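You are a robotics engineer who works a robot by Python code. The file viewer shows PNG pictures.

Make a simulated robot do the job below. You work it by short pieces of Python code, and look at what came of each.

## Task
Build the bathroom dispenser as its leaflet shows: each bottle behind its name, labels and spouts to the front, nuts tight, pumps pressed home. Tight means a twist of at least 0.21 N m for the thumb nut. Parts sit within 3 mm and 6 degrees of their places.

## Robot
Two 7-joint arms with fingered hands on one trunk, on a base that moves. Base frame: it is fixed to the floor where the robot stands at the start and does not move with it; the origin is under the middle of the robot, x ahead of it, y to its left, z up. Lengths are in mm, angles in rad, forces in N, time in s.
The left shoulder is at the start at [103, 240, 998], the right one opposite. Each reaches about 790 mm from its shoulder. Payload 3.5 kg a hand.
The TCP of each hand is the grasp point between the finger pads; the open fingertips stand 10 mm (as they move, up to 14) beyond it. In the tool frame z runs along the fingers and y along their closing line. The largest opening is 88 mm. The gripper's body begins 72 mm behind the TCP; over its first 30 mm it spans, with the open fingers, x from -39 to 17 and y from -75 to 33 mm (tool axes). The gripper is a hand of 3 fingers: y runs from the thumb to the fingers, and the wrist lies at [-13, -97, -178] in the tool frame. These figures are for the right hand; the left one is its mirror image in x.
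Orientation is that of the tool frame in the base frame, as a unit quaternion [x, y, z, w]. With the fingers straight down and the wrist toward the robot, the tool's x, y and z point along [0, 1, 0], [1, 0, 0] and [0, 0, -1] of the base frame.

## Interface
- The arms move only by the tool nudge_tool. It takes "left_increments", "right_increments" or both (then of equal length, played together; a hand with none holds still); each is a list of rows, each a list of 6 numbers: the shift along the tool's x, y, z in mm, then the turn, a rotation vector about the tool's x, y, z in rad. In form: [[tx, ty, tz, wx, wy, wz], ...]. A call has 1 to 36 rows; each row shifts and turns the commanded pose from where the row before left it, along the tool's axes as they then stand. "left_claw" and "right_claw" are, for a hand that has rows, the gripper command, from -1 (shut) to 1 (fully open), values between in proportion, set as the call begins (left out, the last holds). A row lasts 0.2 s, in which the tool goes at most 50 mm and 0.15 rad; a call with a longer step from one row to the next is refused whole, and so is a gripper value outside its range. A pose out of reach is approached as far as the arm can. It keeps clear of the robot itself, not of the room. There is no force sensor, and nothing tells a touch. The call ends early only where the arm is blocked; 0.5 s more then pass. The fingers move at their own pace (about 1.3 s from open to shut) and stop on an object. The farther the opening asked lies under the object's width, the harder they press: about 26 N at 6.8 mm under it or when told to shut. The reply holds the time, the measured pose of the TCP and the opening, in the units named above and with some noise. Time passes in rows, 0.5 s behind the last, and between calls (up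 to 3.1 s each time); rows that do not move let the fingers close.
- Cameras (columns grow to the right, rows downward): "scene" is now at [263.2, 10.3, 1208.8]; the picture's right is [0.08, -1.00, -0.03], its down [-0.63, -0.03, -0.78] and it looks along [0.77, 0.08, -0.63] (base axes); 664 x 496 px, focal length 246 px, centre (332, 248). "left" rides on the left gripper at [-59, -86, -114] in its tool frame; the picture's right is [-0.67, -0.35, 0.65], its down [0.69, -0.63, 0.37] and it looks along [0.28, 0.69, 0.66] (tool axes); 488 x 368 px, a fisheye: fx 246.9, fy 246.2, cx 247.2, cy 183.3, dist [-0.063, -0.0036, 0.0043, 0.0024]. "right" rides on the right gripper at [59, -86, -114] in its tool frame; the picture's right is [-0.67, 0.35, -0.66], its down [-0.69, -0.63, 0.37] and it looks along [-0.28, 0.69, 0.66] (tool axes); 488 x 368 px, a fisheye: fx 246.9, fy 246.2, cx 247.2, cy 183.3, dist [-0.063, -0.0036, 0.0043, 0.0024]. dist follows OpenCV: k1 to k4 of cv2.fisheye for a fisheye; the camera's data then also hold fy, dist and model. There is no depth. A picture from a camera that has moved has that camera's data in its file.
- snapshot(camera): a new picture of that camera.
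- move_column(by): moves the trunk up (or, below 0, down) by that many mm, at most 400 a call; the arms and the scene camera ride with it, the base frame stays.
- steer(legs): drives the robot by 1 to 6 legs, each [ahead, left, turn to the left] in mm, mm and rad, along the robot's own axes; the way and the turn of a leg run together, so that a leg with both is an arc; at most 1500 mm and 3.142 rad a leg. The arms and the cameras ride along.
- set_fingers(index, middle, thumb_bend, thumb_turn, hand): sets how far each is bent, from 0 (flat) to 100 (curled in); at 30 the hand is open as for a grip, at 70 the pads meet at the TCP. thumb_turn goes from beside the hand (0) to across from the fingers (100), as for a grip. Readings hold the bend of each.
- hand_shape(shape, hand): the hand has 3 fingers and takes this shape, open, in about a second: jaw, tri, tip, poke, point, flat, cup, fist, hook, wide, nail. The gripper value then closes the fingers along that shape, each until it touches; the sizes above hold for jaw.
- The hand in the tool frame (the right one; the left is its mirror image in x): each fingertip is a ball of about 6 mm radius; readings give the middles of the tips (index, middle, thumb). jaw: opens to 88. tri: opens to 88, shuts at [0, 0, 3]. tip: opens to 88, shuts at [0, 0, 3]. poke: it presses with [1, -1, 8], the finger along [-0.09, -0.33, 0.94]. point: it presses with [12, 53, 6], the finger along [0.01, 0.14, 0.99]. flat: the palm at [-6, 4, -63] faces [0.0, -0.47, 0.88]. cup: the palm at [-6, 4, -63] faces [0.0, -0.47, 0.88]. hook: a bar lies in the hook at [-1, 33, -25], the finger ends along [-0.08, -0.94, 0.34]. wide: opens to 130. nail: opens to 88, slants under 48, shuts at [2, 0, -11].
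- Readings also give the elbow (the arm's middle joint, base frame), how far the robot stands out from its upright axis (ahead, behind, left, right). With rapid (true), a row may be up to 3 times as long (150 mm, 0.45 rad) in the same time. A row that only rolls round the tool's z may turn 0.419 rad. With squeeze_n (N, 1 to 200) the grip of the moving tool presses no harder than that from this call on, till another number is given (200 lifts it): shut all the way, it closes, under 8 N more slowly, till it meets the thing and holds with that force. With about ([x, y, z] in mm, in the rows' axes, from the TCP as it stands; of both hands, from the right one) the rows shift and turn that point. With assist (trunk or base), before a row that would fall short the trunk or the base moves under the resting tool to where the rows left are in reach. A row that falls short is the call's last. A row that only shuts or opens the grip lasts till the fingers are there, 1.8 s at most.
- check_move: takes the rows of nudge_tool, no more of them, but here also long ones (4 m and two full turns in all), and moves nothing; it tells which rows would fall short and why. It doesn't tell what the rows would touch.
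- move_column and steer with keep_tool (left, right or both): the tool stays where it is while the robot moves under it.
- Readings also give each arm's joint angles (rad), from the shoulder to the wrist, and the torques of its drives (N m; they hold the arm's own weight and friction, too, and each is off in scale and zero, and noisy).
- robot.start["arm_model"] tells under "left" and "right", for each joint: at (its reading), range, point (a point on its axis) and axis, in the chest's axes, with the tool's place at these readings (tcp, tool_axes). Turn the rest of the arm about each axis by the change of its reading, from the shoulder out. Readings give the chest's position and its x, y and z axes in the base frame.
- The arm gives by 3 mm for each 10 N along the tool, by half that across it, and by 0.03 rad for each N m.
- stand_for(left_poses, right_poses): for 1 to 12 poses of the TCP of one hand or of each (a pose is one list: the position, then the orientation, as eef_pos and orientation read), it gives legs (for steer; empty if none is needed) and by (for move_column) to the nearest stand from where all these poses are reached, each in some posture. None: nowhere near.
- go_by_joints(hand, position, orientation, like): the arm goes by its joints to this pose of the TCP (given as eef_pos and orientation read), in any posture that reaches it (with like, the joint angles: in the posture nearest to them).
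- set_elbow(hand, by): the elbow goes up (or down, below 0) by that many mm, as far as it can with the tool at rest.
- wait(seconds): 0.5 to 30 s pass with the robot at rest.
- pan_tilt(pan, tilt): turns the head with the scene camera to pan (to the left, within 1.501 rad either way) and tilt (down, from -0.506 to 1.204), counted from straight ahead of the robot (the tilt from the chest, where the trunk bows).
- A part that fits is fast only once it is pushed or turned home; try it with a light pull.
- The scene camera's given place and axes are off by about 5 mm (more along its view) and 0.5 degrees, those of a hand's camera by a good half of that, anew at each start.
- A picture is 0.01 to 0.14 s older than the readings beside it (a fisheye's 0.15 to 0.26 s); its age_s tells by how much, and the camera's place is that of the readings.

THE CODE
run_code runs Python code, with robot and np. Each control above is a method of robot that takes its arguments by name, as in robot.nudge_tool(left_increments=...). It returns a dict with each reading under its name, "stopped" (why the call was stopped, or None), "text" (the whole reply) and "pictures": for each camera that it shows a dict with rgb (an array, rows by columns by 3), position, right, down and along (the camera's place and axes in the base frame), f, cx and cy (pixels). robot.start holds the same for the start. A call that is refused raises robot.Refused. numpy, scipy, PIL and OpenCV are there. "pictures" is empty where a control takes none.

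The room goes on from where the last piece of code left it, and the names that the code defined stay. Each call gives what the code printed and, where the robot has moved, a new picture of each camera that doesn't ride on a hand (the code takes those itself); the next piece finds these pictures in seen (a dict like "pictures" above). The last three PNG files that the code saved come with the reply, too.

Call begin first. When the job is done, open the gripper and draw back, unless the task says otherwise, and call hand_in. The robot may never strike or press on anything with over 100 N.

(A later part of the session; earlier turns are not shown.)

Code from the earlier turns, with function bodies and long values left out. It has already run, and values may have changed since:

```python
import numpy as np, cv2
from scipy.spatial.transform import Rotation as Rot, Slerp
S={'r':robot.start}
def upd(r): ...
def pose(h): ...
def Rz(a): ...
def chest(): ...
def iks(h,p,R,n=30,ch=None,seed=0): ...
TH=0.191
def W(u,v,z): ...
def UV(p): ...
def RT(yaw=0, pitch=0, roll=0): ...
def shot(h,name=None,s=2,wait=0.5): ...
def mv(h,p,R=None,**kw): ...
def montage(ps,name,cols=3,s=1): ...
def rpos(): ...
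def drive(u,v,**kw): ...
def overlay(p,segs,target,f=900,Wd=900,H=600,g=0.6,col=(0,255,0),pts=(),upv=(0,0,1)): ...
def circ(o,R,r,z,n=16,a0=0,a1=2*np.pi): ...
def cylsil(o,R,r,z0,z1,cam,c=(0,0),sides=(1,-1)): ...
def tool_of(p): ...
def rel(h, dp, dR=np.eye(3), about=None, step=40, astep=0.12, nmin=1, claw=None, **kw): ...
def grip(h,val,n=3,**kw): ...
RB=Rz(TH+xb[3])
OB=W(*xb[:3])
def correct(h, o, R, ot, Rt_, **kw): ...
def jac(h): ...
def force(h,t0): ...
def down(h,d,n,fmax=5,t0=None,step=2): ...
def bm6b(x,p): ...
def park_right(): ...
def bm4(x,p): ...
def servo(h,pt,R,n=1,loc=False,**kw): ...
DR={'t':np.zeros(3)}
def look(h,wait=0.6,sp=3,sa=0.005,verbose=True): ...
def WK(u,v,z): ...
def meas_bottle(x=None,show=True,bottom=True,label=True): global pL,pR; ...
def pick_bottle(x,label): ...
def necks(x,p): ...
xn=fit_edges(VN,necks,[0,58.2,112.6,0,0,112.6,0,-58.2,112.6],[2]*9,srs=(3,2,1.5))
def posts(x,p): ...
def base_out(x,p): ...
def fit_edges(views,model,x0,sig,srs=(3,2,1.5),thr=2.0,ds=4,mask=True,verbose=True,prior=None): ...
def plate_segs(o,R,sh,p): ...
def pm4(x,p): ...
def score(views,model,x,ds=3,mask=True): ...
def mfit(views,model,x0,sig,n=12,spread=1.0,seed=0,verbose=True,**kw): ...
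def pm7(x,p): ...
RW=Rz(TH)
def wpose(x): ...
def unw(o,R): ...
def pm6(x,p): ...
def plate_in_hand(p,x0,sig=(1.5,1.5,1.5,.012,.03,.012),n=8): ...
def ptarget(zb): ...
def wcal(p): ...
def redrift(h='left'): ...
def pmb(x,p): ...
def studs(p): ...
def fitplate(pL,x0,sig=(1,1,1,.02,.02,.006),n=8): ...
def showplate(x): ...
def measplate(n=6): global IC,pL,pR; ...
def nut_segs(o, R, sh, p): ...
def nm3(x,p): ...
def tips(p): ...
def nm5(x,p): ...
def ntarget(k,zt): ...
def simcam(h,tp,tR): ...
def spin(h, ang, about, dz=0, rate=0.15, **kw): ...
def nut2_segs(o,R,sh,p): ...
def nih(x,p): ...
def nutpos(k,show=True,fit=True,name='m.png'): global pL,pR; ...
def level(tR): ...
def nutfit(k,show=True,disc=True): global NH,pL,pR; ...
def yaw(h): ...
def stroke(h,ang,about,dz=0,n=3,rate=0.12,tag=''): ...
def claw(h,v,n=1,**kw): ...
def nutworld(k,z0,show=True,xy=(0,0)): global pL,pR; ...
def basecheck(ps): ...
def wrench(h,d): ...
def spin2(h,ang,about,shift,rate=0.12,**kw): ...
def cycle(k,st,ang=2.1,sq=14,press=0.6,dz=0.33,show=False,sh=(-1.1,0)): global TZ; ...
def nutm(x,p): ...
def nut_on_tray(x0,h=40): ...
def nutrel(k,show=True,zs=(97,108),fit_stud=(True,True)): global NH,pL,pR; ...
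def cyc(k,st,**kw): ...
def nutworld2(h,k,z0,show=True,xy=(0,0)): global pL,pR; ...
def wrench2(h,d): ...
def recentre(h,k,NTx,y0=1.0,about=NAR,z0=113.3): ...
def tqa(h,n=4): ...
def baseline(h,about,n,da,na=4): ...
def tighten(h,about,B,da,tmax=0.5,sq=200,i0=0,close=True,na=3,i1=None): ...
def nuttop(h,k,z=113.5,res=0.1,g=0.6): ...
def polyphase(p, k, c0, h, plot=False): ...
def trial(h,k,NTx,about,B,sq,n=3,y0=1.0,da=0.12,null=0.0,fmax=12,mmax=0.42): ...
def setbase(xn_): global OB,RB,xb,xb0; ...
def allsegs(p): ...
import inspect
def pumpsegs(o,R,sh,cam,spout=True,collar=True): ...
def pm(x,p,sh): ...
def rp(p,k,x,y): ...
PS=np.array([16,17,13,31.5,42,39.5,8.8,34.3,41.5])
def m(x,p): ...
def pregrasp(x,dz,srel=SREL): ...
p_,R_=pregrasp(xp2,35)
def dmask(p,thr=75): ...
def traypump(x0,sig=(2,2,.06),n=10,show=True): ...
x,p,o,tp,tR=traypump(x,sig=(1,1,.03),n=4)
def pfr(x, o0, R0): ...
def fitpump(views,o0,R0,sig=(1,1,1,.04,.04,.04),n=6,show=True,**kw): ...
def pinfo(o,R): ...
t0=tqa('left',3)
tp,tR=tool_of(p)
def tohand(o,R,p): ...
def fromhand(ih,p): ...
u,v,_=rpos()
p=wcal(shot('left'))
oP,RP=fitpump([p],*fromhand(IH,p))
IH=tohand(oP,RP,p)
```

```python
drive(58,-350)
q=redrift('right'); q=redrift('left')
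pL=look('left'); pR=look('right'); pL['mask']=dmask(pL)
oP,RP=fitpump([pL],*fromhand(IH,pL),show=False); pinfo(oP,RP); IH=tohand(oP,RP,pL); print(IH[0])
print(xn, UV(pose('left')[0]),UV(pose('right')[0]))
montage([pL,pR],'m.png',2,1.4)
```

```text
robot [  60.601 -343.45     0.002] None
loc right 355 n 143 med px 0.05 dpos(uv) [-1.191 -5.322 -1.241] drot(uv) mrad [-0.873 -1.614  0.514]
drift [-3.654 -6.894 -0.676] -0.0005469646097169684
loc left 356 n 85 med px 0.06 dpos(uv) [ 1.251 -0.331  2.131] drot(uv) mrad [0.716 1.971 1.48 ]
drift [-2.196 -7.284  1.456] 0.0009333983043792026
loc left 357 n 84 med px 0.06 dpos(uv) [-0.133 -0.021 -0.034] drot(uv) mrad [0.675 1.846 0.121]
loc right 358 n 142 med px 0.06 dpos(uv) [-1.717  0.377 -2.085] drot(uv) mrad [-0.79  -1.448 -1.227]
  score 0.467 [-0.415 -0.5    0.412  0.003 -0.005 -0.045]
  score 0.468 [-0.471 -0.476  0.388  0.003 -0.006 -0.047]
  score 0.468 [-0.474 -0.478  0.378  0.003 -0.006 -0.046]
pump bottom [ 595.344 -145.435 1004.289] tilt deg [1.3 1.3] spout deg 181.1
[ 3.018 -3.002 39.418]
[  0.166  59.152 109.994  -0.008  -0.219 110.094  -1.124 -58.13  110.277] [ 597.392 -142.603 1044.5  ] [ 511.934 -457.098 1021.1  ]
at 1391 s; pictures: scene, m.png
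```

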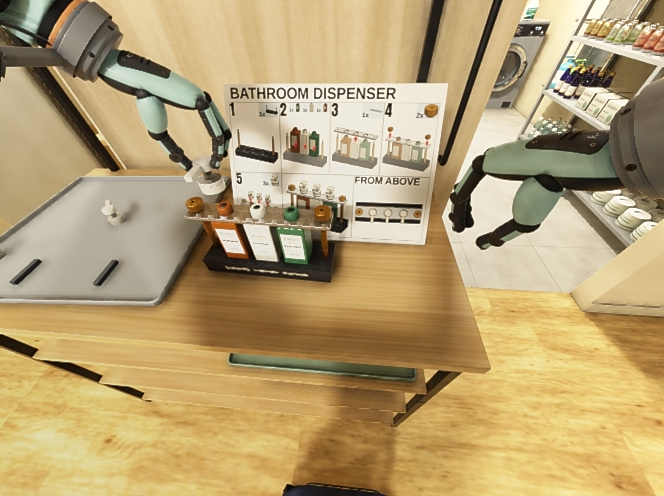

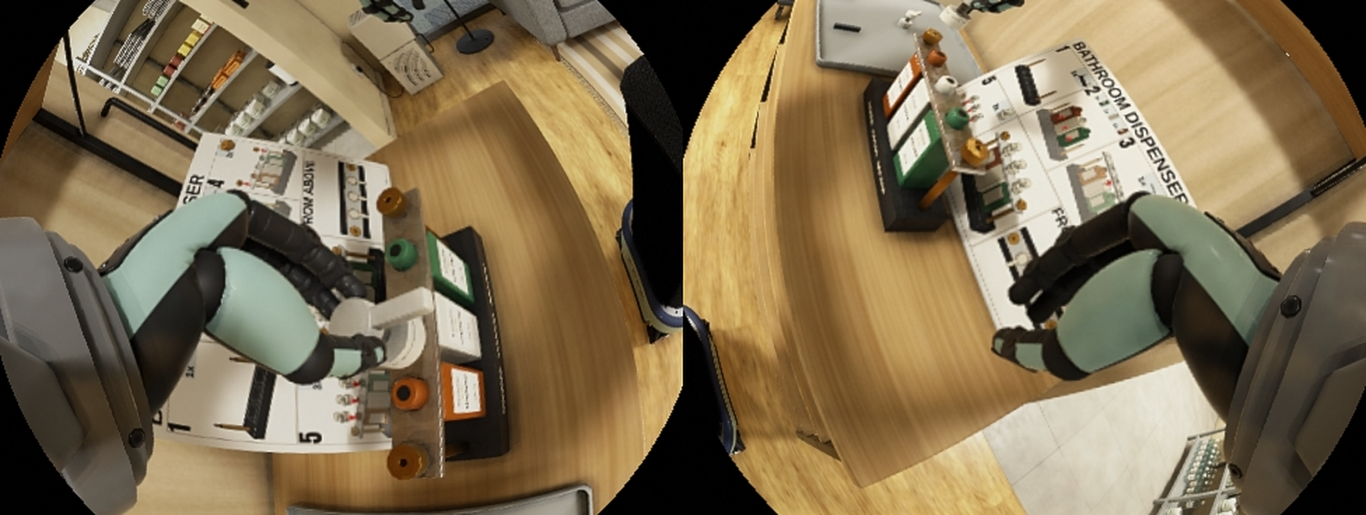

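```python
NK=np.array(xn).reshape(3,3).copy()
def neck(k): return OB+RB@NK[k]
RPT=lambda: RB@Rz(np.pi)
kk=2
n0=UV(neck(kk)); print(n0)
mv('right',WK(n0[0]-87,n0[1]-127,905),RT(0.6,0.35))
ot=neck(kk)+[0,0,25]; Rt_=RPT()@IH[1].T; pt=ot-Rt_@IH[0]-DR['t']
mv('left',pt+[0,0,20],Rt_,step=20); mv('left',pt,Rt_,step=10)
pL=look('left'); pR=look('right',wait=0); pL['mask']=dmask(pL); pR['mask']=dmask(pR)
oP,RP=fitpump([pL,pR],*fromhand(IH,pL),sig=(1.5,1.5,1.5,.05,.05,.05)); pinfo(oP,RP); IH=tohand(oP,RP,pL); print(IH[0],S['r']['left_joint angles'])
def necksegs(o,p):
    cam=np.array(p['position']); return circ(o,RB,5.75,0,10)+cylsil(o,RB,11.8,-12,-4,cam)
montage([overlay(q,necksegs(neck(kk),q),neck(kk)+[0,0,10],f=f_,Wd=600,H=600,g=0.9) for q,f_ in ((pL,1200),(pR,2000))],'n.png',2)
```

```text
[ 624.499 -240.149  946.954]
right t 1392.9 pos [ 599.3 -250.1  903.7] q [0.375, 0.911, 0.159, 0.067] gap 13.9 stopped None
left t 1394.5 pos [ 657.6 -115.4 1028.1] q [0.961, 0.274, 0.015, -0.01] gap 17.9 stopped None
left t 1395.2 pos [ 657.  -112.9 1009.5] q [0.961, 0.275, 0.017, -0.009] gap 17.9 stopped None
loc left 359 n 78 med px 0.08 dpos(uv) [ 0.07   0.671 -0.023] drot(uv) mrad [-1.813  1.187 -0.941]
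loc right 360 n 75 med px 0.06 dpos(uv) [-0.409 -0.189 -0.962] drot(uv) mrad [ 0.649 -0.167  0.832]
  score 0.676 [ 0.513  0.336  1.232 -0.019  0.019  0.013]
  score 0.678 [ 0.535  0.322  1.201 -0.016  0.018  0.013]
  score 0.678 [ 0.529  0.314  1.201 -0.016  0.019  0.014]
pump bottom [ 623.857 -238.156  972.78 ] tilt deg [-1.2 -1. ] spout deg 178.2
[ 3.387 -3.269 38.187] [1.892, 1.15, -0.977, 1.665, 2.361, -1.545, 0.248]
at 1396 s; pictures: scene, m.png, n.png
```

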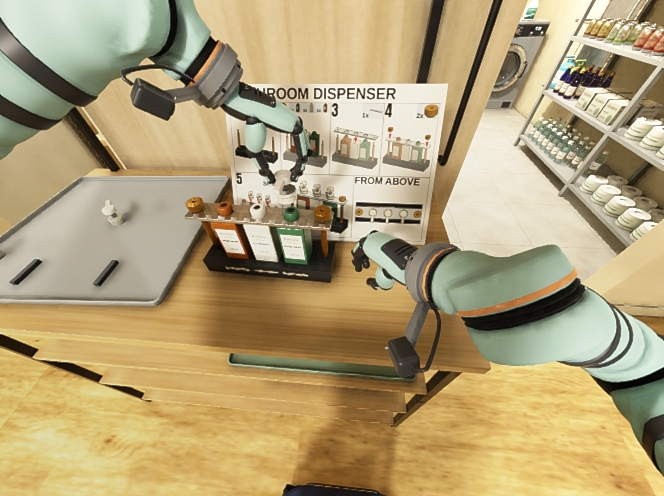

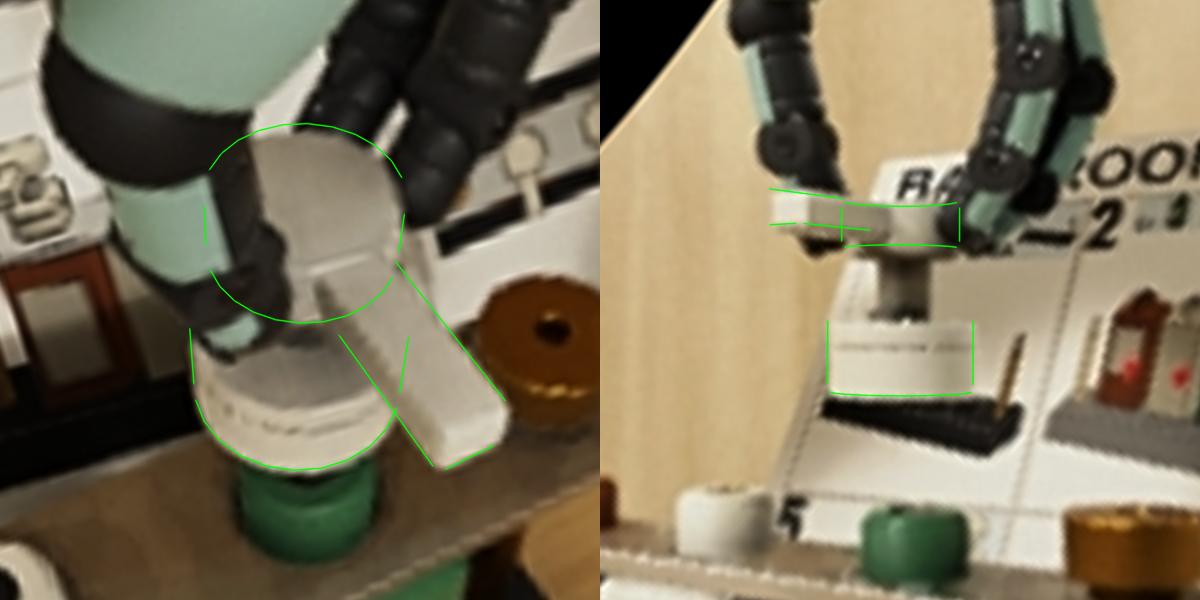

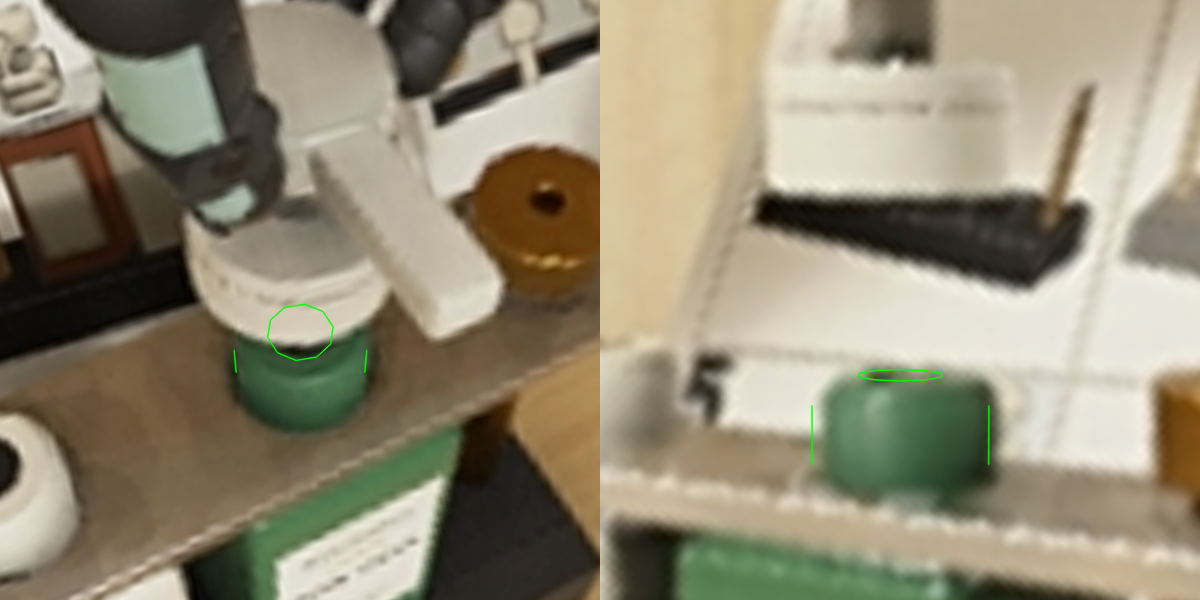

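```python
def pumpsegs(o,R,sh,cam):
    rc,hc,rh,z0,z1,L,w,s0,s1=sh
    d=R.T@(cam-o); a=np.arctan2(d[1],d[0]); out=[]; side=d[2]<60
    P=lambda x,y,z:o+R@np.array([x,y,z]); sg=1 if d[1]>0 else -1
    if side:
        out+=circ(o,R,rc,0,8,a-1.2,a+1.2)+cylsil(o,R,rc,1.5,hc-1.5,cam)+cylsil(o,R,5.6,hc+2,z0-2,cam)
        out+=circ(o,R,rh,z1,6,a-0.2,a+0.9) if sg>0 else circ(o,R,rh,z1,6,a-0.9,a+0.2)
        out+=circ(o,R,rh,z0,6,a-0.9,a+0.9)
        out+=[(P(rh+4,sg*w/2,s1),P(L-1,sg*w/2,s1)),(P(rh+4,sg*w/2,s0),P(L-1,sg*w/2,s0)),(P(L,-sg*w/2,s0+1),P(L,-sg*w/2,s1-1))]
    else:
        out+=circ(o,R,rc,0,10,a-1.3,a+1.3)+cylsil(o,R,rc,1.5,hc-1.5,cam)
        out+=circ(o,R,rh,z1,10,a+np.pi-1.3,a+np.pi+1.3)+cylsil(o,R,rh,z0+1.5,z1-1.5,cam)+circ(o,R,rh,z0,10,a-1.2,a+1.2)
        out+=[(P(rh+2,-sg*w/2,s1),P(L-1,-sg*w/2,s1))]
        zz=s0 if abs(d[1])>w/2 else s1
        out+=[(P(rh+4,sg*w/2,zz),P(L-1,sg*w/2,zz))]
        ze=s0 if d[0]>L else s1
        out+=[(P(L,-w/2+1,ze),P(L,w/2-1,ze))]
    return out
def pmask(p):
    # hide only the hand itself
    tp=tips(p if p['cam']=='left' else pL); m=dmask(p)
    return m
ims=[]
for q,f_ in ((pR,2600),):
    v=overlay(q,[],oP+[0,0,20],f=f_,Wd=700,H=700,g=1.3); ims.append(v)
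    ims.append(overlay(q,pumpsegs(oP,RP,PS,np.array(q['position'])),oP+[0,0,20],f=f_,Wd=700,H=700,g=1.3))
    print(np.linalg.norm(q['position']-oP)/f_,'mm/px', UV(q['position']))
montage(ims,'m.png',2)
```

```text
0.10202451413864012 mm/px [ 403.225 -385.143  981.787]
at 1396 s; pictures: m.png
```

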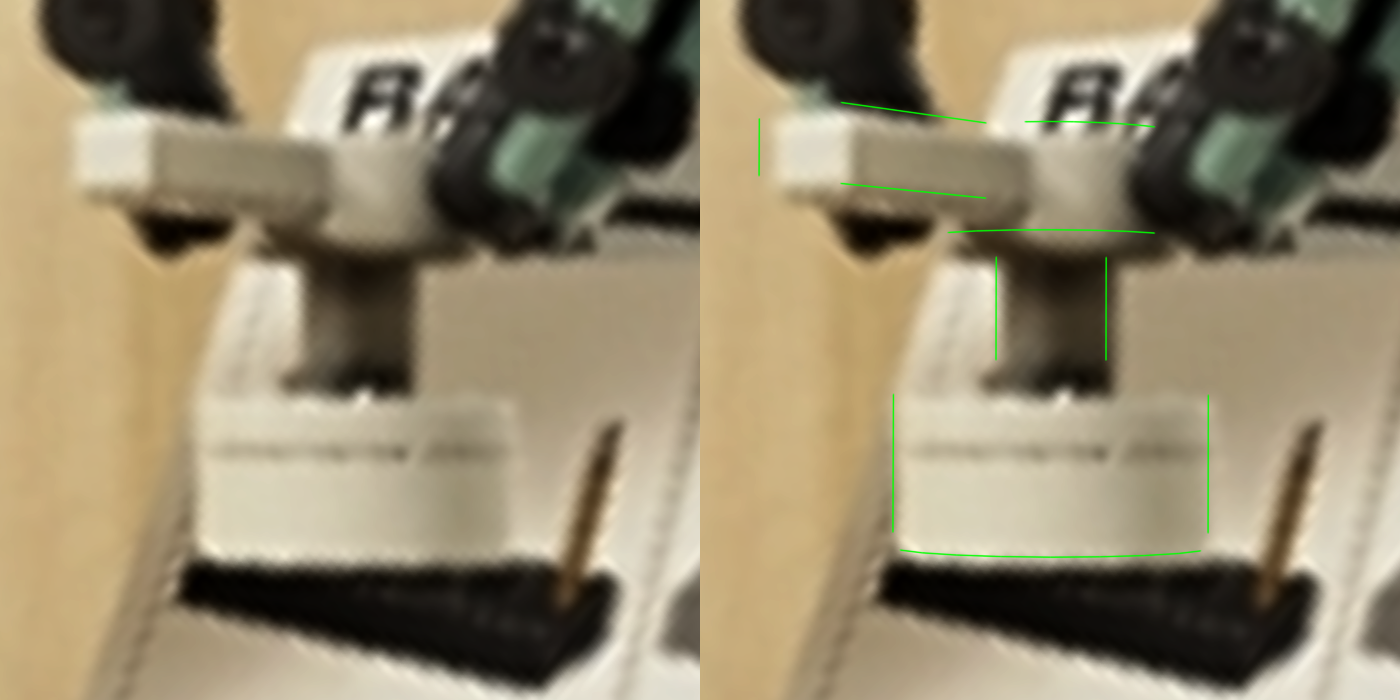

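```python
PS=np.array([16,16.5,13,31.3,41.8,39.5,8.5,33.5,41.5])
def necksegs(o,p):
    cam=np.array(p['position']); d=RB.T@(cam-o); a=np.arctan2(d[1],d[0])
    if p['cam']=='right': return cylsil(o,RB,11.8,-11.5,-3.5,cam)+circ(o,RB,8.5,0,4,a+np.pi-0.8,a+np.pi+0.8)
    return cylsil(o,RB,11.8,-11,-3.5,cam)+circ(o,RB,11.8,-13.7,8,a-1.2,a+1.2)
def fitneck(k,views,show=True):
    def m(x,p): return necksegs(neck(k)+RB@x,p)
    vs=[dict(p,mask=np.ones((368,488))) for p in views]
    x=mfit(vs,m,np.zeros(3),[1.5,1.5,.7],n=6,ds=1.5,srs=(2.5,2,1.5),verbose=False); o=neck(k)+RB@x; print('neck',k,'shift',x,UV(o))
    return o
def meas(k,withneck=True,show=True,ih=None,sig=(1.5,1.5,1.5,.05,.05,.05)):
    global pL,pR,IH,oP,RP,oN
    pL=look('left',verbose=False); pR=look('right',wait=0,verbose=False); pL['mask']=dmask(pL); pR['mask']=np.ones((368,488))
    oP,RP=fitpump([pL,pR],*(fromhand(IH,pL) if ih is None else ih),sig=sig,show=False,verbose=False); pinfo(oP,RP)
    if ih is None: IH=tohand(oP,RP,pL); print('in hand',IH[0])
    if withneck: oN=fitneck(k,[pL,pR])
    print('pump bottom - neck top (base axes)',RB.T@(oP-oN),'spout err deg %.1f'%np.degrees(np.arctan2(*(RPT().T@RP)[[1,0],0])))
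    if show: montage([overlay(q,pumpsegs(oP,RP,PS,np.array(q['position']))+necksegs(oN,q),(oP+oN)/2+[0,0,12],f=f_,Wd=700,H=700,g=1.1) for q,f_ in ((pL,1200),(pR,2100))],'m.png',2)
meas(2)
```

```text
pump bottom [ 623.914 -238.211  971.417] tilt deg [-0.2 -1.4] spout deg 178.7
in hand [ 3.412 -3.187 39.572]
neck 2 shift [ 0.995 -0.921 -0.032] [ 625.449 -241.116  946.921]
pump bottom - neck top (base axes) [-1.67   2.83  24.495] spout err deg 1.4
at 1396 s; pictures: scene, m.png
```

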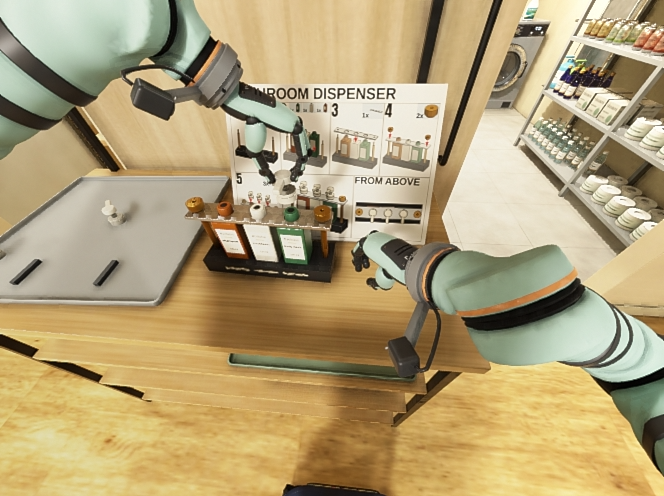

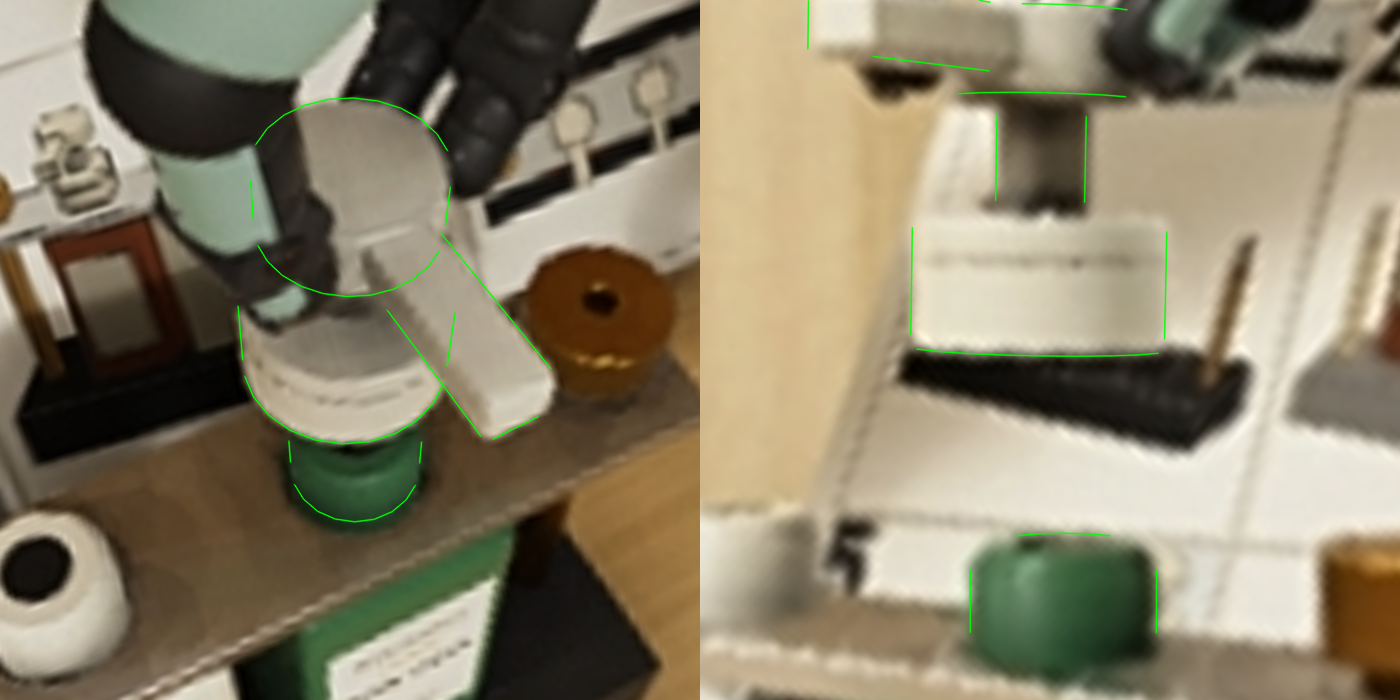

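```python
def goto_pump(dz,step=5):
    correct('left',oP-DR['t'],RP,oN+[0,0,dz]-DR['t'],RPT(),step=step,astep=0.03)
goto_pump(12); meas(2,show=False)
goto_pump(3); meas(2)
```

```text
pump bottom [ 625.199 -243.057  958.858] tilt deg [0.1 0.6] spout deg 177.2
in hand [ 3.43  -3.059 39.136]
neck 2 shift [ 0.911 -0.652 -0.016] [ 625.378 -240.843  946.938]
pump bottom - neck top (base axes) [-0.074 -2.219 11.92 ] spout err deg -0.1
pump bottom [ 625.433 -240.448  949.503] tilt deg [-0.4  0. ] spout deg 177.6
in hand [ 3.697 -2.933 39.786]
neck 2 shift [-0.752 -1.983  0.08 ] [ 623.654 -242.094  947.034]
pump bottom - neck top (base axes) [1.7   1.728 2.469] spout err deg 0.3
at 1400 s; pictures: scene, m.png
```

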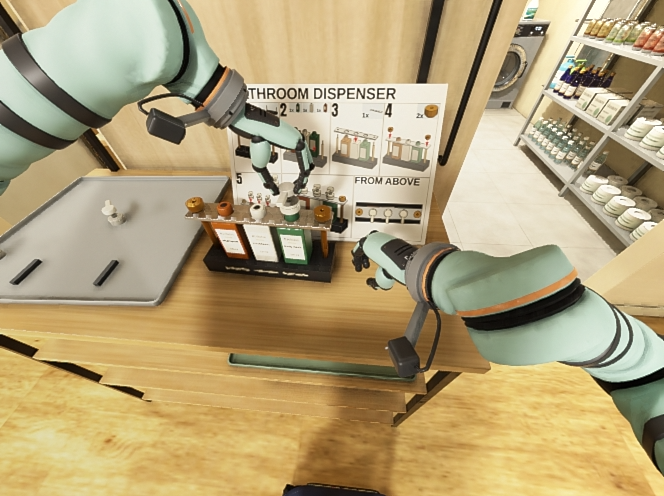

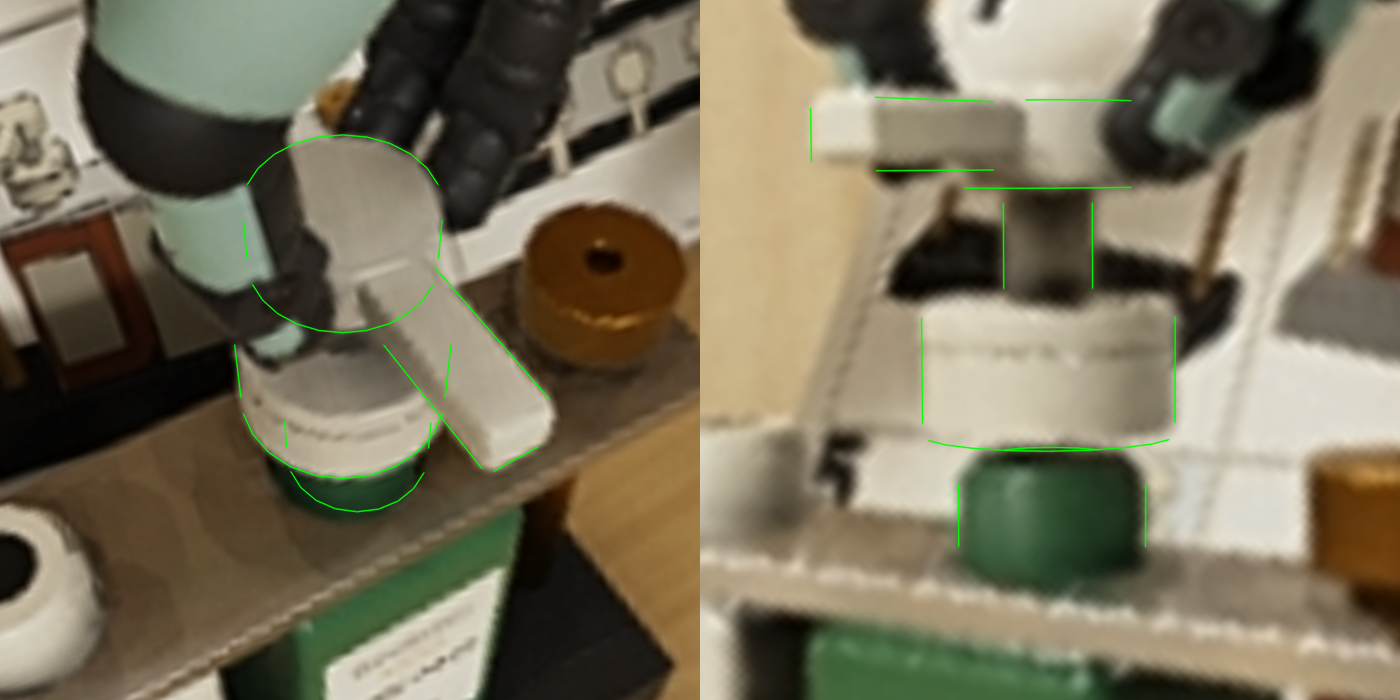

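```python
oN=W(625.4,-240.95,946.93); NK[2]=RB.T@(oN-OB)
t0=tqa('left',4)
rel('left',W(0,-0.4,0),step=2)
ok=down('left',2,8,fmax=4,t0=t0)
meas(2,withneck=False); print(S['r']['left_fingertips'])
```

```text
cmd 2.0 pos [ 624.928 -237.76   986.5  ] lag -0.5 F [ 0.5 -0.6 -0.1] gap 17.1
cmd 4.0 pos [ 625.77  -237.618  984.1  ] lag -0.9 F [ 0.1 -0.4  0.3] gap 17.1
cmd 6.0 pos [ 625.194 -236.386  981.6  ] lag -1.4 F [ 0.4 -0.8  1.4] gap 17.1
cmd 8.0 pos [ 624.912 -238.369  981.2  ] lag 0.2 F [-0.4  0.4  3.1] gap 17.1
cmd 10.0 pos [ 624.275 -236.921  980.4  ] lag 1.4 F [0.  0.  5.7] gap 17.4
pump bottom [ 624.986 -240.852  942.124] tilt deg [-0.7  0.1] spout deg 177.5
in hand [ 3.812 -3.094 38.868]
pump bottom - neck top (base axes) [-0.418  0.079 -4.806] spout err deg 0.2
[[-3.6, 11.9, 3.0], [10.3, 13.3, 2.4], [0.9, -18.0, 2.2]]
at 1404 s; pictures: scene, m.png
```

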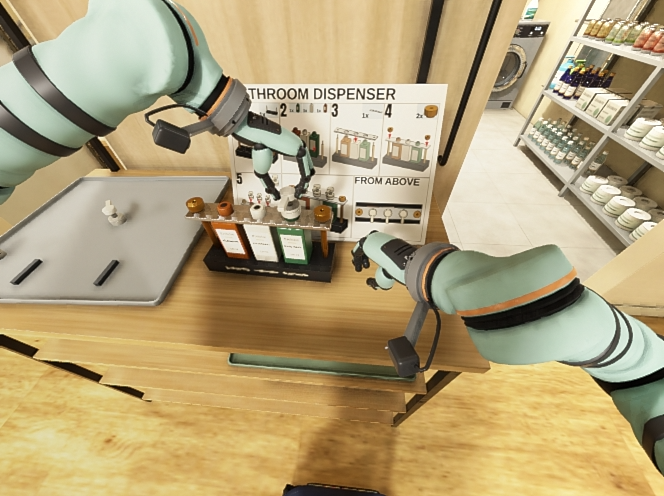

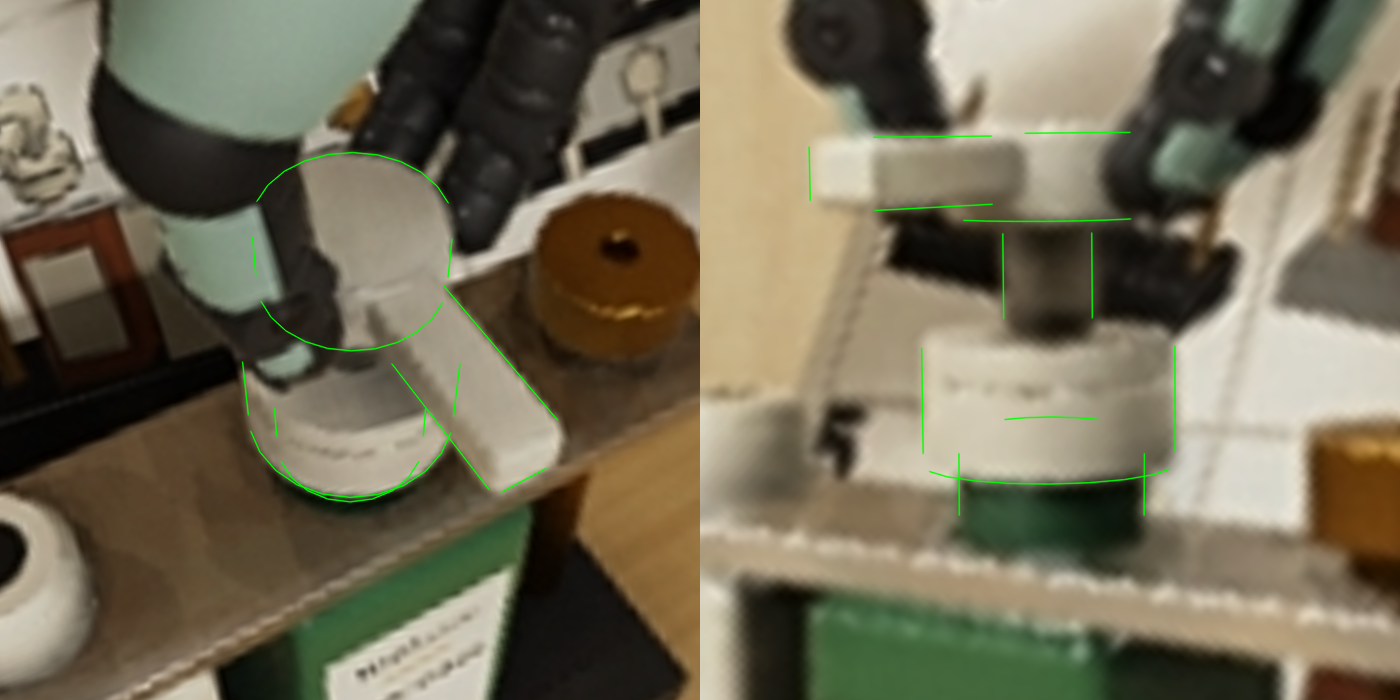

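```python
grip('left',-1,2,squeeze_n=18)
for i in range(3):
    rel('left',[0,0,-1.5],step=2); F=force('left',t0); print('F',F.round(1),S['r']['left_fingertips']); meas(2,withneck=False,show=(i==2))
    if F[2]>13: break
```

```text
gap 17.4 [66.0, 64.0, 60.0, 100.0] [[-4.2, 11.2, 2.4], [8.4, 13.1, 2.9], [0.9, -18.0, 2.2]] None
F [-0.2 -0.1  7. ] [[-4.2, 11.2, 2.4], [8.4, 13.1, 2.9], [0.9, -18.0, 2.2]]
pump bottom [ 625.39  -240.482  941.715] tilt deg [-0.6 -0.2] spout deg 176.0
in hand [ 4.335 -3.137 38.56 ]
pump bottom - neck top (base axes) [-0.032  0.467 -5.215] spout err deg -1.3
F [-0.4 -0.   7.9] [[-4.2, 11.2, 2.4], [8.4, 13.1, 2.9], [0.9, -18.0, 2.2]]
pump bottom [ 625.158 -240.7    941.053] tilt deg [-1.1 -0.7] spout deg 176.1
in hand [ 4.628 -3.152 38.587]
pump bottom - neck top (base axes) [-0.254  0.238 -5.877] spout err deg -1.2
F [-0.  -0.2  8.7] [[-4.2, 11.2, 2.4], [8.4, 13.1, 2.9], [-0.3, -18.3, 1.3]]
pump bottom [ 625.13  -240.666  940.509] tilt deg [-1.2 -1. ] spout deg 177.0
in hand [ 4.368 -3.599 38.544]
pump bottom - neck top (base axes) [-0.284  0.271 -6.421] spout err deg -0.3
at 1408 s; pictures: scene, m.png
```

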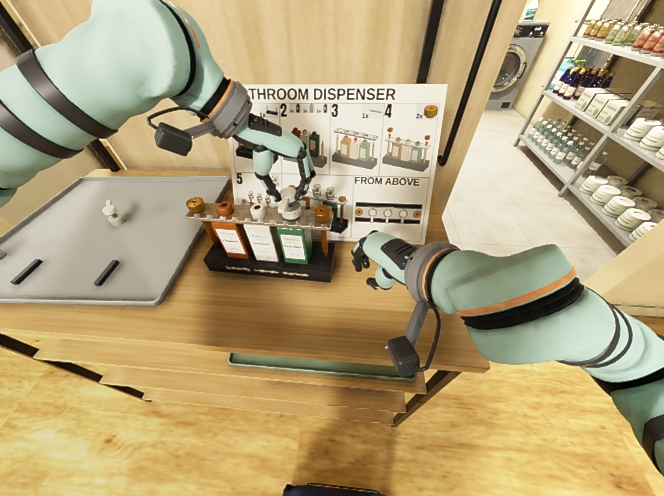

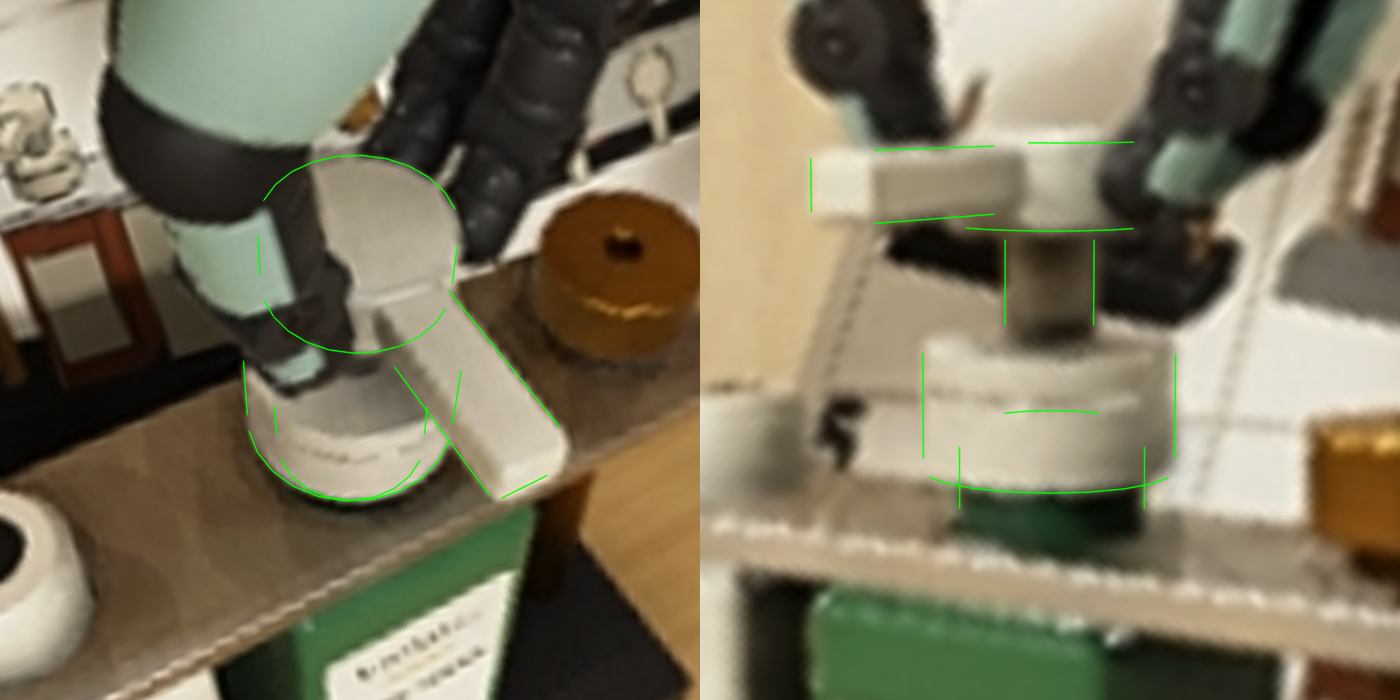

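```python
for i in range(4):
    rel('left',[0,0,-1.5],step=2); F=force('left',t0); print('F',F.round(1),UV(pose('left')[0]),S['r']['left_fingertips']); meas(2,withneck=False,show=True)
    if F[2]>14 or IH[0][2]<36: break
```

```text
F [-0.5  0.  10. ] [ 623.446 -239.104  977.9  ] [[-4.2, 11.2, 2.4], [8.4, 13.1, 2.9], [-0.3, -18.3, 1.3]]
pump bottom [ 624.669 -240.939  940.053] tilt deg [-1. -1.] spout deg 177.0
in hand [ 4.113 -3.696 38.332]
pump bottom - neck top (base axes) [-0.731 -0.023 -6.877] spout err deg -0.3
F [-0.9  0.4 11.5] [ 624.092 -238.923  977.   ] [[-4.2, 11.2, 2.4], [8.4, 13.1, 2.9], [-0.3, -18.3, 1.3]]
Traceback (most recent call last):
  File "code68", line 15, in fit_edges
    s=least_squares(f,x,x_scale=sig,max_nfev=30); x=s.x
  File "code68", line 14, in f
    r=raw(x); return np.r_[np.sign(r)*c*np.sqrt(np.log1p((r/c)**2))/0.6,(x-x0)/sig]
  File "code68", line 12, in raw
    def raw(x): return np.concatenate([(((proj(p,segpts(model(x,p),ns=ns)[0])-e)*n).sum(1))[ok] for p,ns,(e,n,ok) in zip(views,NS,D)])
                                                 ~~~~~~^^^^^^^^^^^^^^^^^^
  File "code26", line 20, in segpts
    n=ns[j]; t=(np.arange(n)+0.5)/n*0.9+0.05
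      ~~^^^
IndexError: list index out of range
at 1410 s; pictures: scene, m.png
```

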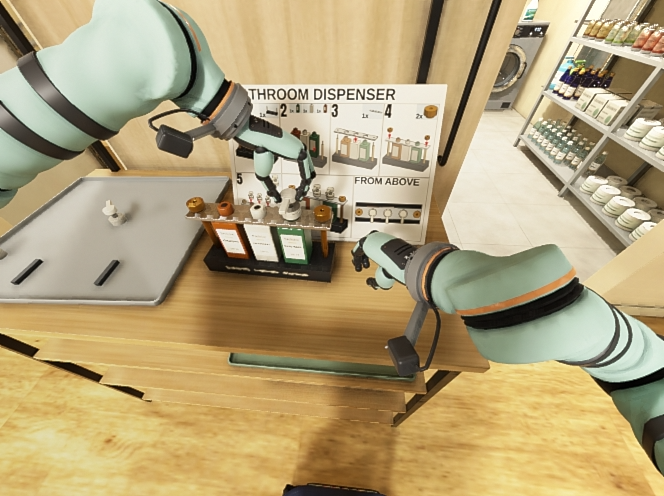

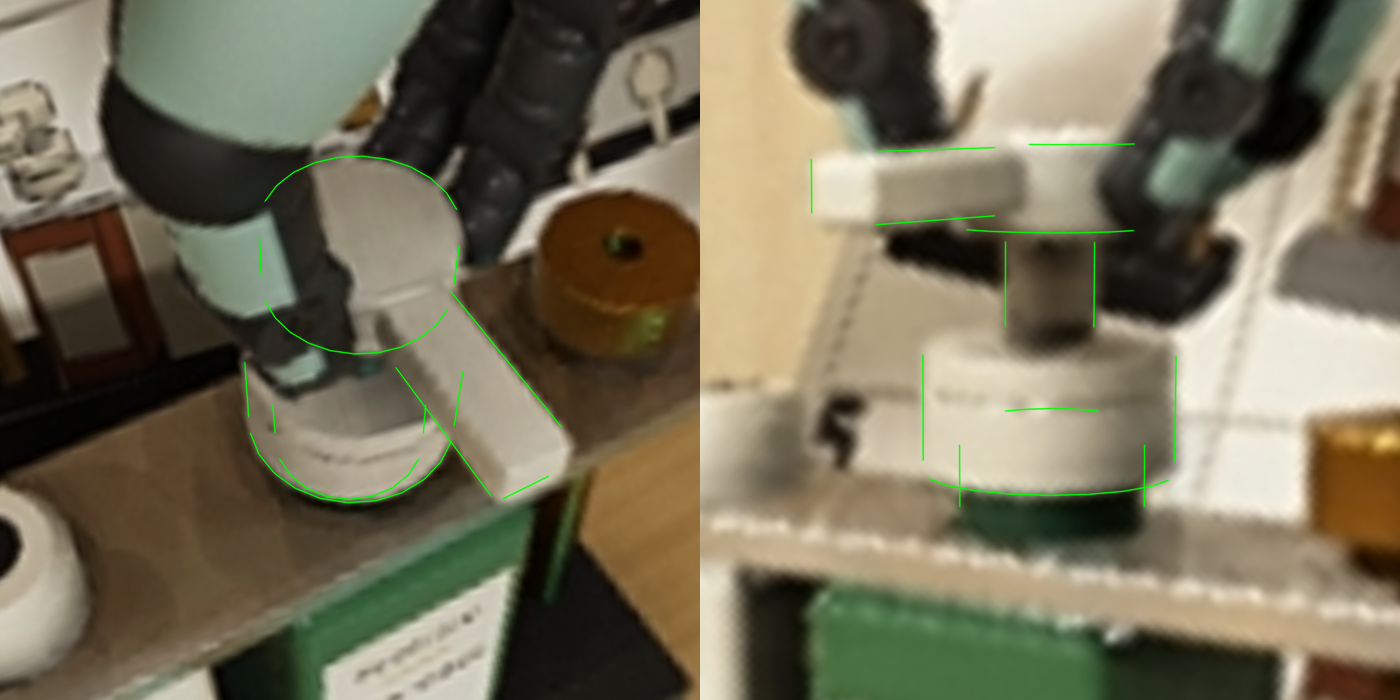

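```python
src=inspect.getsource(pumpsegs).replace('side=d[2]<60','side=(cam-o)[2]<95'); exec(src)
meas(2,withneck=False,show=False)
for i in range(4):
    rel('left',[0,0,-1.5],step=2); F=force('left',t0); print('F',F.round(1),UV(pose('left')[0]),S['r']['left_fingertips']); meas(2,withneck=False,show=True)
    if F[2]>15 or IH[0][2]<36: break
```

```text
pump bottom [ 625.693 -240.557  939.896] tilt deg [-4.1 -1.9] spout deg 178.2
in hand [ 5.793 -3.924 37.813]
pump bottom - neck top (base axes) [ 0.274  0.407 -7.034] spout err deg 0.9
F [-2.2  1.2 12.7] [ 624.269 -239.059  976.8  ] [[-4.2, 11.2, 2.4], [8.4, 13.1, 2.9], [-0.3, -18.3, 1.3]]
pump bottom [ 625.377 -240.81   937.634] tilt deg [-3.1 -1.6] spout deg 179.0
in hand [ 4.883 -3.818 38.39 ]
pump bottom - neck top (base axes) [-0.029  0.139 -9.296] spout err deg 1.7
F [-0.9  0.7  9.9] [ 623.933 -238.689  973.9  ] [[-4.2, 11.2, 2.4], [8.4, 13.1, 2.9], [-0.3, -18.3, 1.3]]
pump bottom [ 625.189 -240.689  936.237] tilt deg [-1.1 -1.4] spout deg 178.9
in hand [ 4.472 -4.083 38.272]
pump bottom - neck top (base axes) [ -0.223   0.25  -10.693] spout err deg 1.6
F [-1.4  1.1 12.5] [ 623.816 -238.768  973.5  ] [[-4.2, 11.2, 2.4], [8.4, 13.1, 2.9], [-0.3, -18.3, 1.3]]
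pump bottom [ 625.276 -240.843  936.024] tilt deg [-0.8 -1.2] spout deg 178.8
in hand [ 4.591 -3.904 38.012]
pump bottom - neck top (base axes) [ -0.129   0.101 -10.906] spout err deg 1.5
F [-1.9  1.7 14.5] [ 624.168 -238.53   973.7  ] [[-4.2, 11.2, 2.4], [8.4, 13.1, 2.9], [-0.3, -18.3, 1.3]]
pump bottom [ 624.968 -240.995  936.092] tilt deg [-0.5 -1.1] spout deg 178.4
in hand [ 4.012 -3.868 37.678]
pump bottom - neck top (base axes) [ -0.43   -0.065 -10.838] spout err deg 1.1
at 1415 s; pictures: scene, m.png
```

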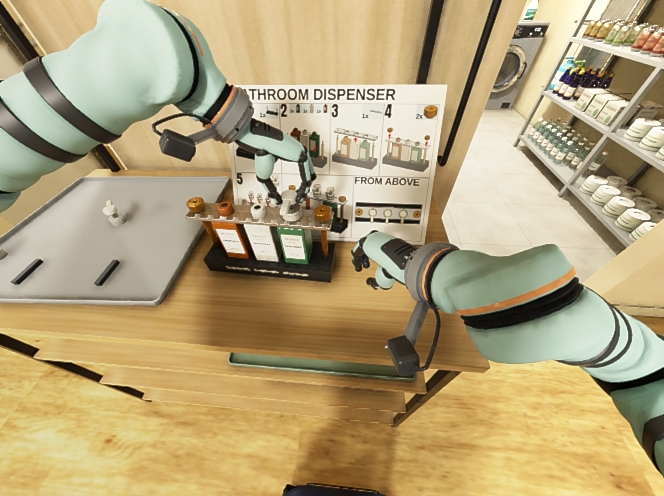

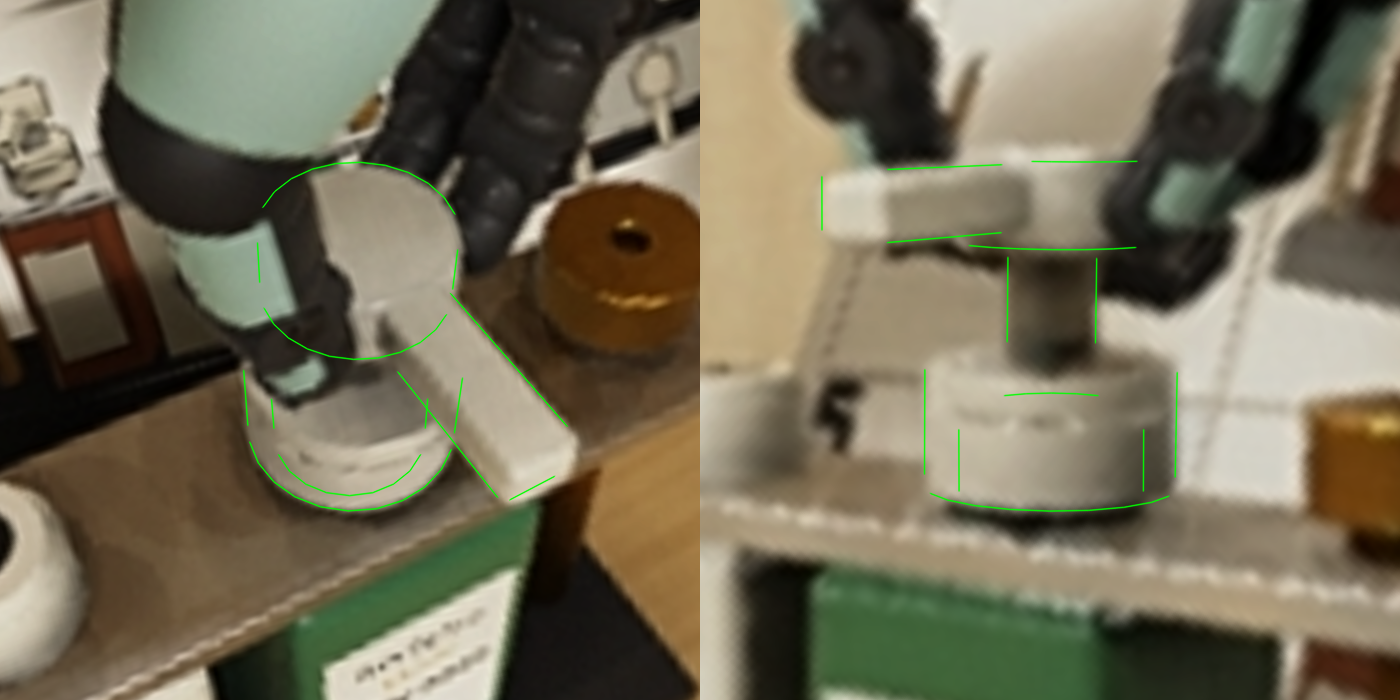

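```python
def pulltest(t0,fpull=3.5,maxn=10):
    up=0
    for i in range(maxn):
        F=force('left',t0); d=float(np.clip((F[2]+fpull)*0.45,0.8,3)); rel('left',[0,0,d],step=2); up+=d; F=force('left',t0); print(' up %.1f F'%up,F.round(1))
        if F[2]<-fpull+0.5: break
    return F
F=pulltest(t0); meas(2,withneck=False,show=False)
rel('left',[0,0,-2.0],step=2); print(force('left',t0))
grip('left',0.0,3)
meas(2,withneck=False,ih=(oP,RP))
```

```text
up 3.0 F [ 0.2  0.6 10.7]
 up 6.0 F [0.1 0.2 5. ]
 up 9.0 F [-0.2  0.6  2.3]
 up 11.6 F [ 0.1  0.3 -2.5]
 up 12.4 F [ 0.7  1.  -3.7]
pump bottom [ 625.442 -241.202  936.392] tilt deg [ 0.  -1.4] spout deg 177.7
in hand [ 4.194 -3.675 39.909]
pump bottom - neck top (base axes) [  0.054  -0.249 -10.538] spout err deg 0.4
[ 0.289  0.128 -0.726]
gap 43.0 [50.0, 50.0, 51.0, 100.0] [[-4.6, 27.9, 3.4], [9.8, 27.8, 3.9], [0.0, -28.6, 3.3]] None
pump bottom [ 626.308 -240.086  936.058] tilt deg [-2.6 -2. ] spout deg 177.9
pump bottom - neck top (base axes) [  0.866   0.906 -10.872] spout err deg 0.6
at 1422 s; pictures: scene, m.png
```

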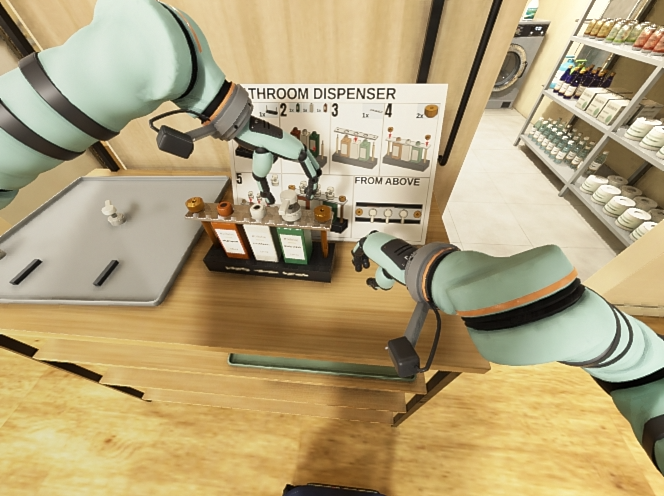

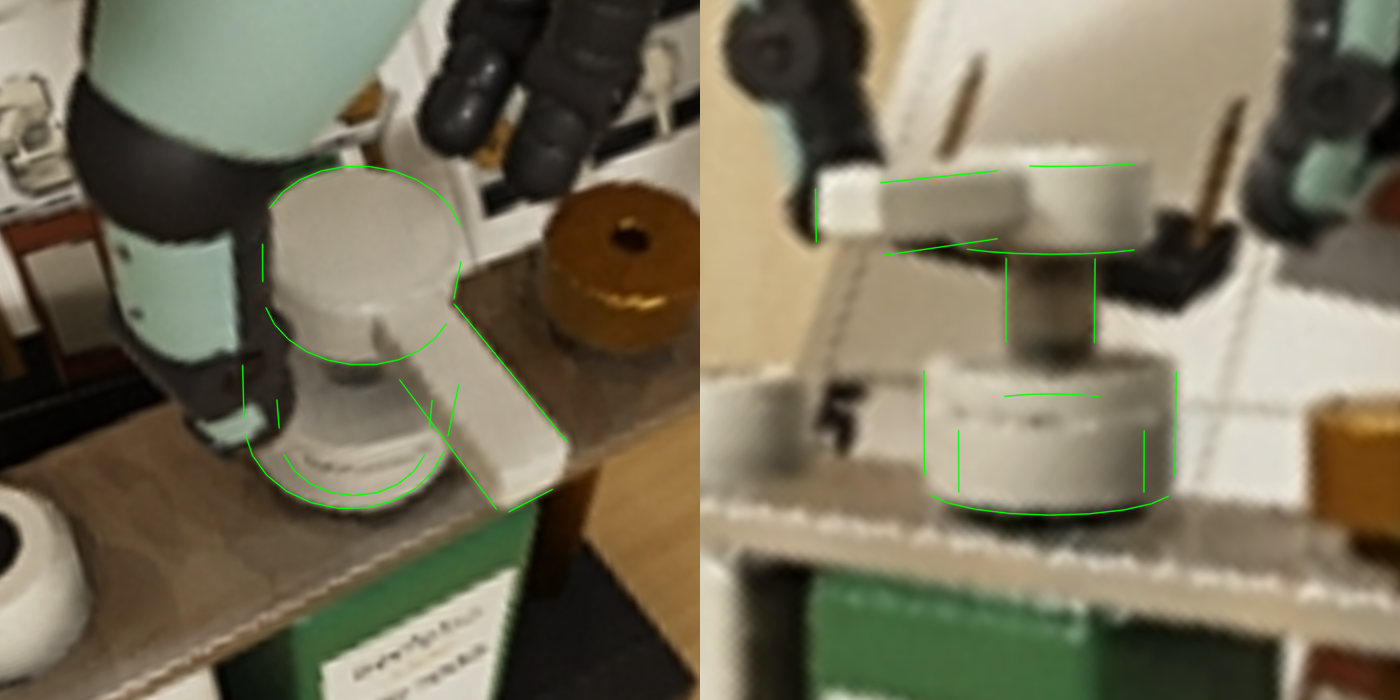

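```python
rel('left',[0,0,24],step=6); rel('left',[0,0,50],step=20)
rel('right',W(-50,-10,50),step=20)
u,v,_=rpos(); mv('left',W(u+520,v+220,1055),RT(-1.0,0),step=30)
drive(58,130)
q=redrift('right')
print(UV(pose('left')[0]),UV(pose('right')[0]))
p_,R_=pregrasp([597,432,np.radians(200)],70); mv('left',p_,R_,claw=0.05)
p=wcal(shot('left')); p['mask']=dmask(p)
montage([overlay(p,pm([597,432,805,np.radians(200)],p,PS),W(597,432,835),f=f_,Wd=600,H=600,g=1.2,pts=tips(p)) for f_ in (500,1200)],'m.png',2)
```

```text
left t 1427.1 pos [ 593.1   -9.1 1054.5] q [0.928, 0.372, -0.002, -0.001] gap 43.1 stopped None
robot [  59.458 -342.516    0.01 ] stopped in leg 1: the robot was blocked (the scanner: something stands in an arm's way); the commanded pose is now the measured one
loc right 393 n 77 med px 0.04 dpos(uv) [-1.845  1.054 -1.189] drot(uv) mrad [1.451 2.623 0.586]
drift [-3.761 -6.358  0.266] 0.0015192726400646496
[ 581.055 -118.055 1054.8  ] [ 499.378 -364.531  947.6  ]
Traceback (most recent call last):
  File "code159", line 7, in <module>
    p_,R_=pregrasp([597,432,np.radians(200)],70); mv('left',p_,R_,claw=0.05)
                                                  ~~^^^^^^^^^^^^^^^^^^^^^^^^
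  File "code16", line 8, in mv
    if not t.startswith('every'): raise Exception(t)
                                  ^^^^^^^^^^^^^^^^^^
Exception: left hand would fall short: row 11, 12, 13, 14, 15 (row 11: the arm is stretched; short by 20.0 mm and 0.0 rad; no clear posture reaches the last pose from here; it does with the base 141.0 mm ahead and 141.0 to the left; with assist the robot looks for a place from which the rows are in reach)
left fingertips at the last pose, as now bent (base frame): [[527.0, 521.0, 912.0], [536.0, 533.0, 912.0], [484.0, 558.0, 912.0]]
at 1431 s; pictures: scene
```

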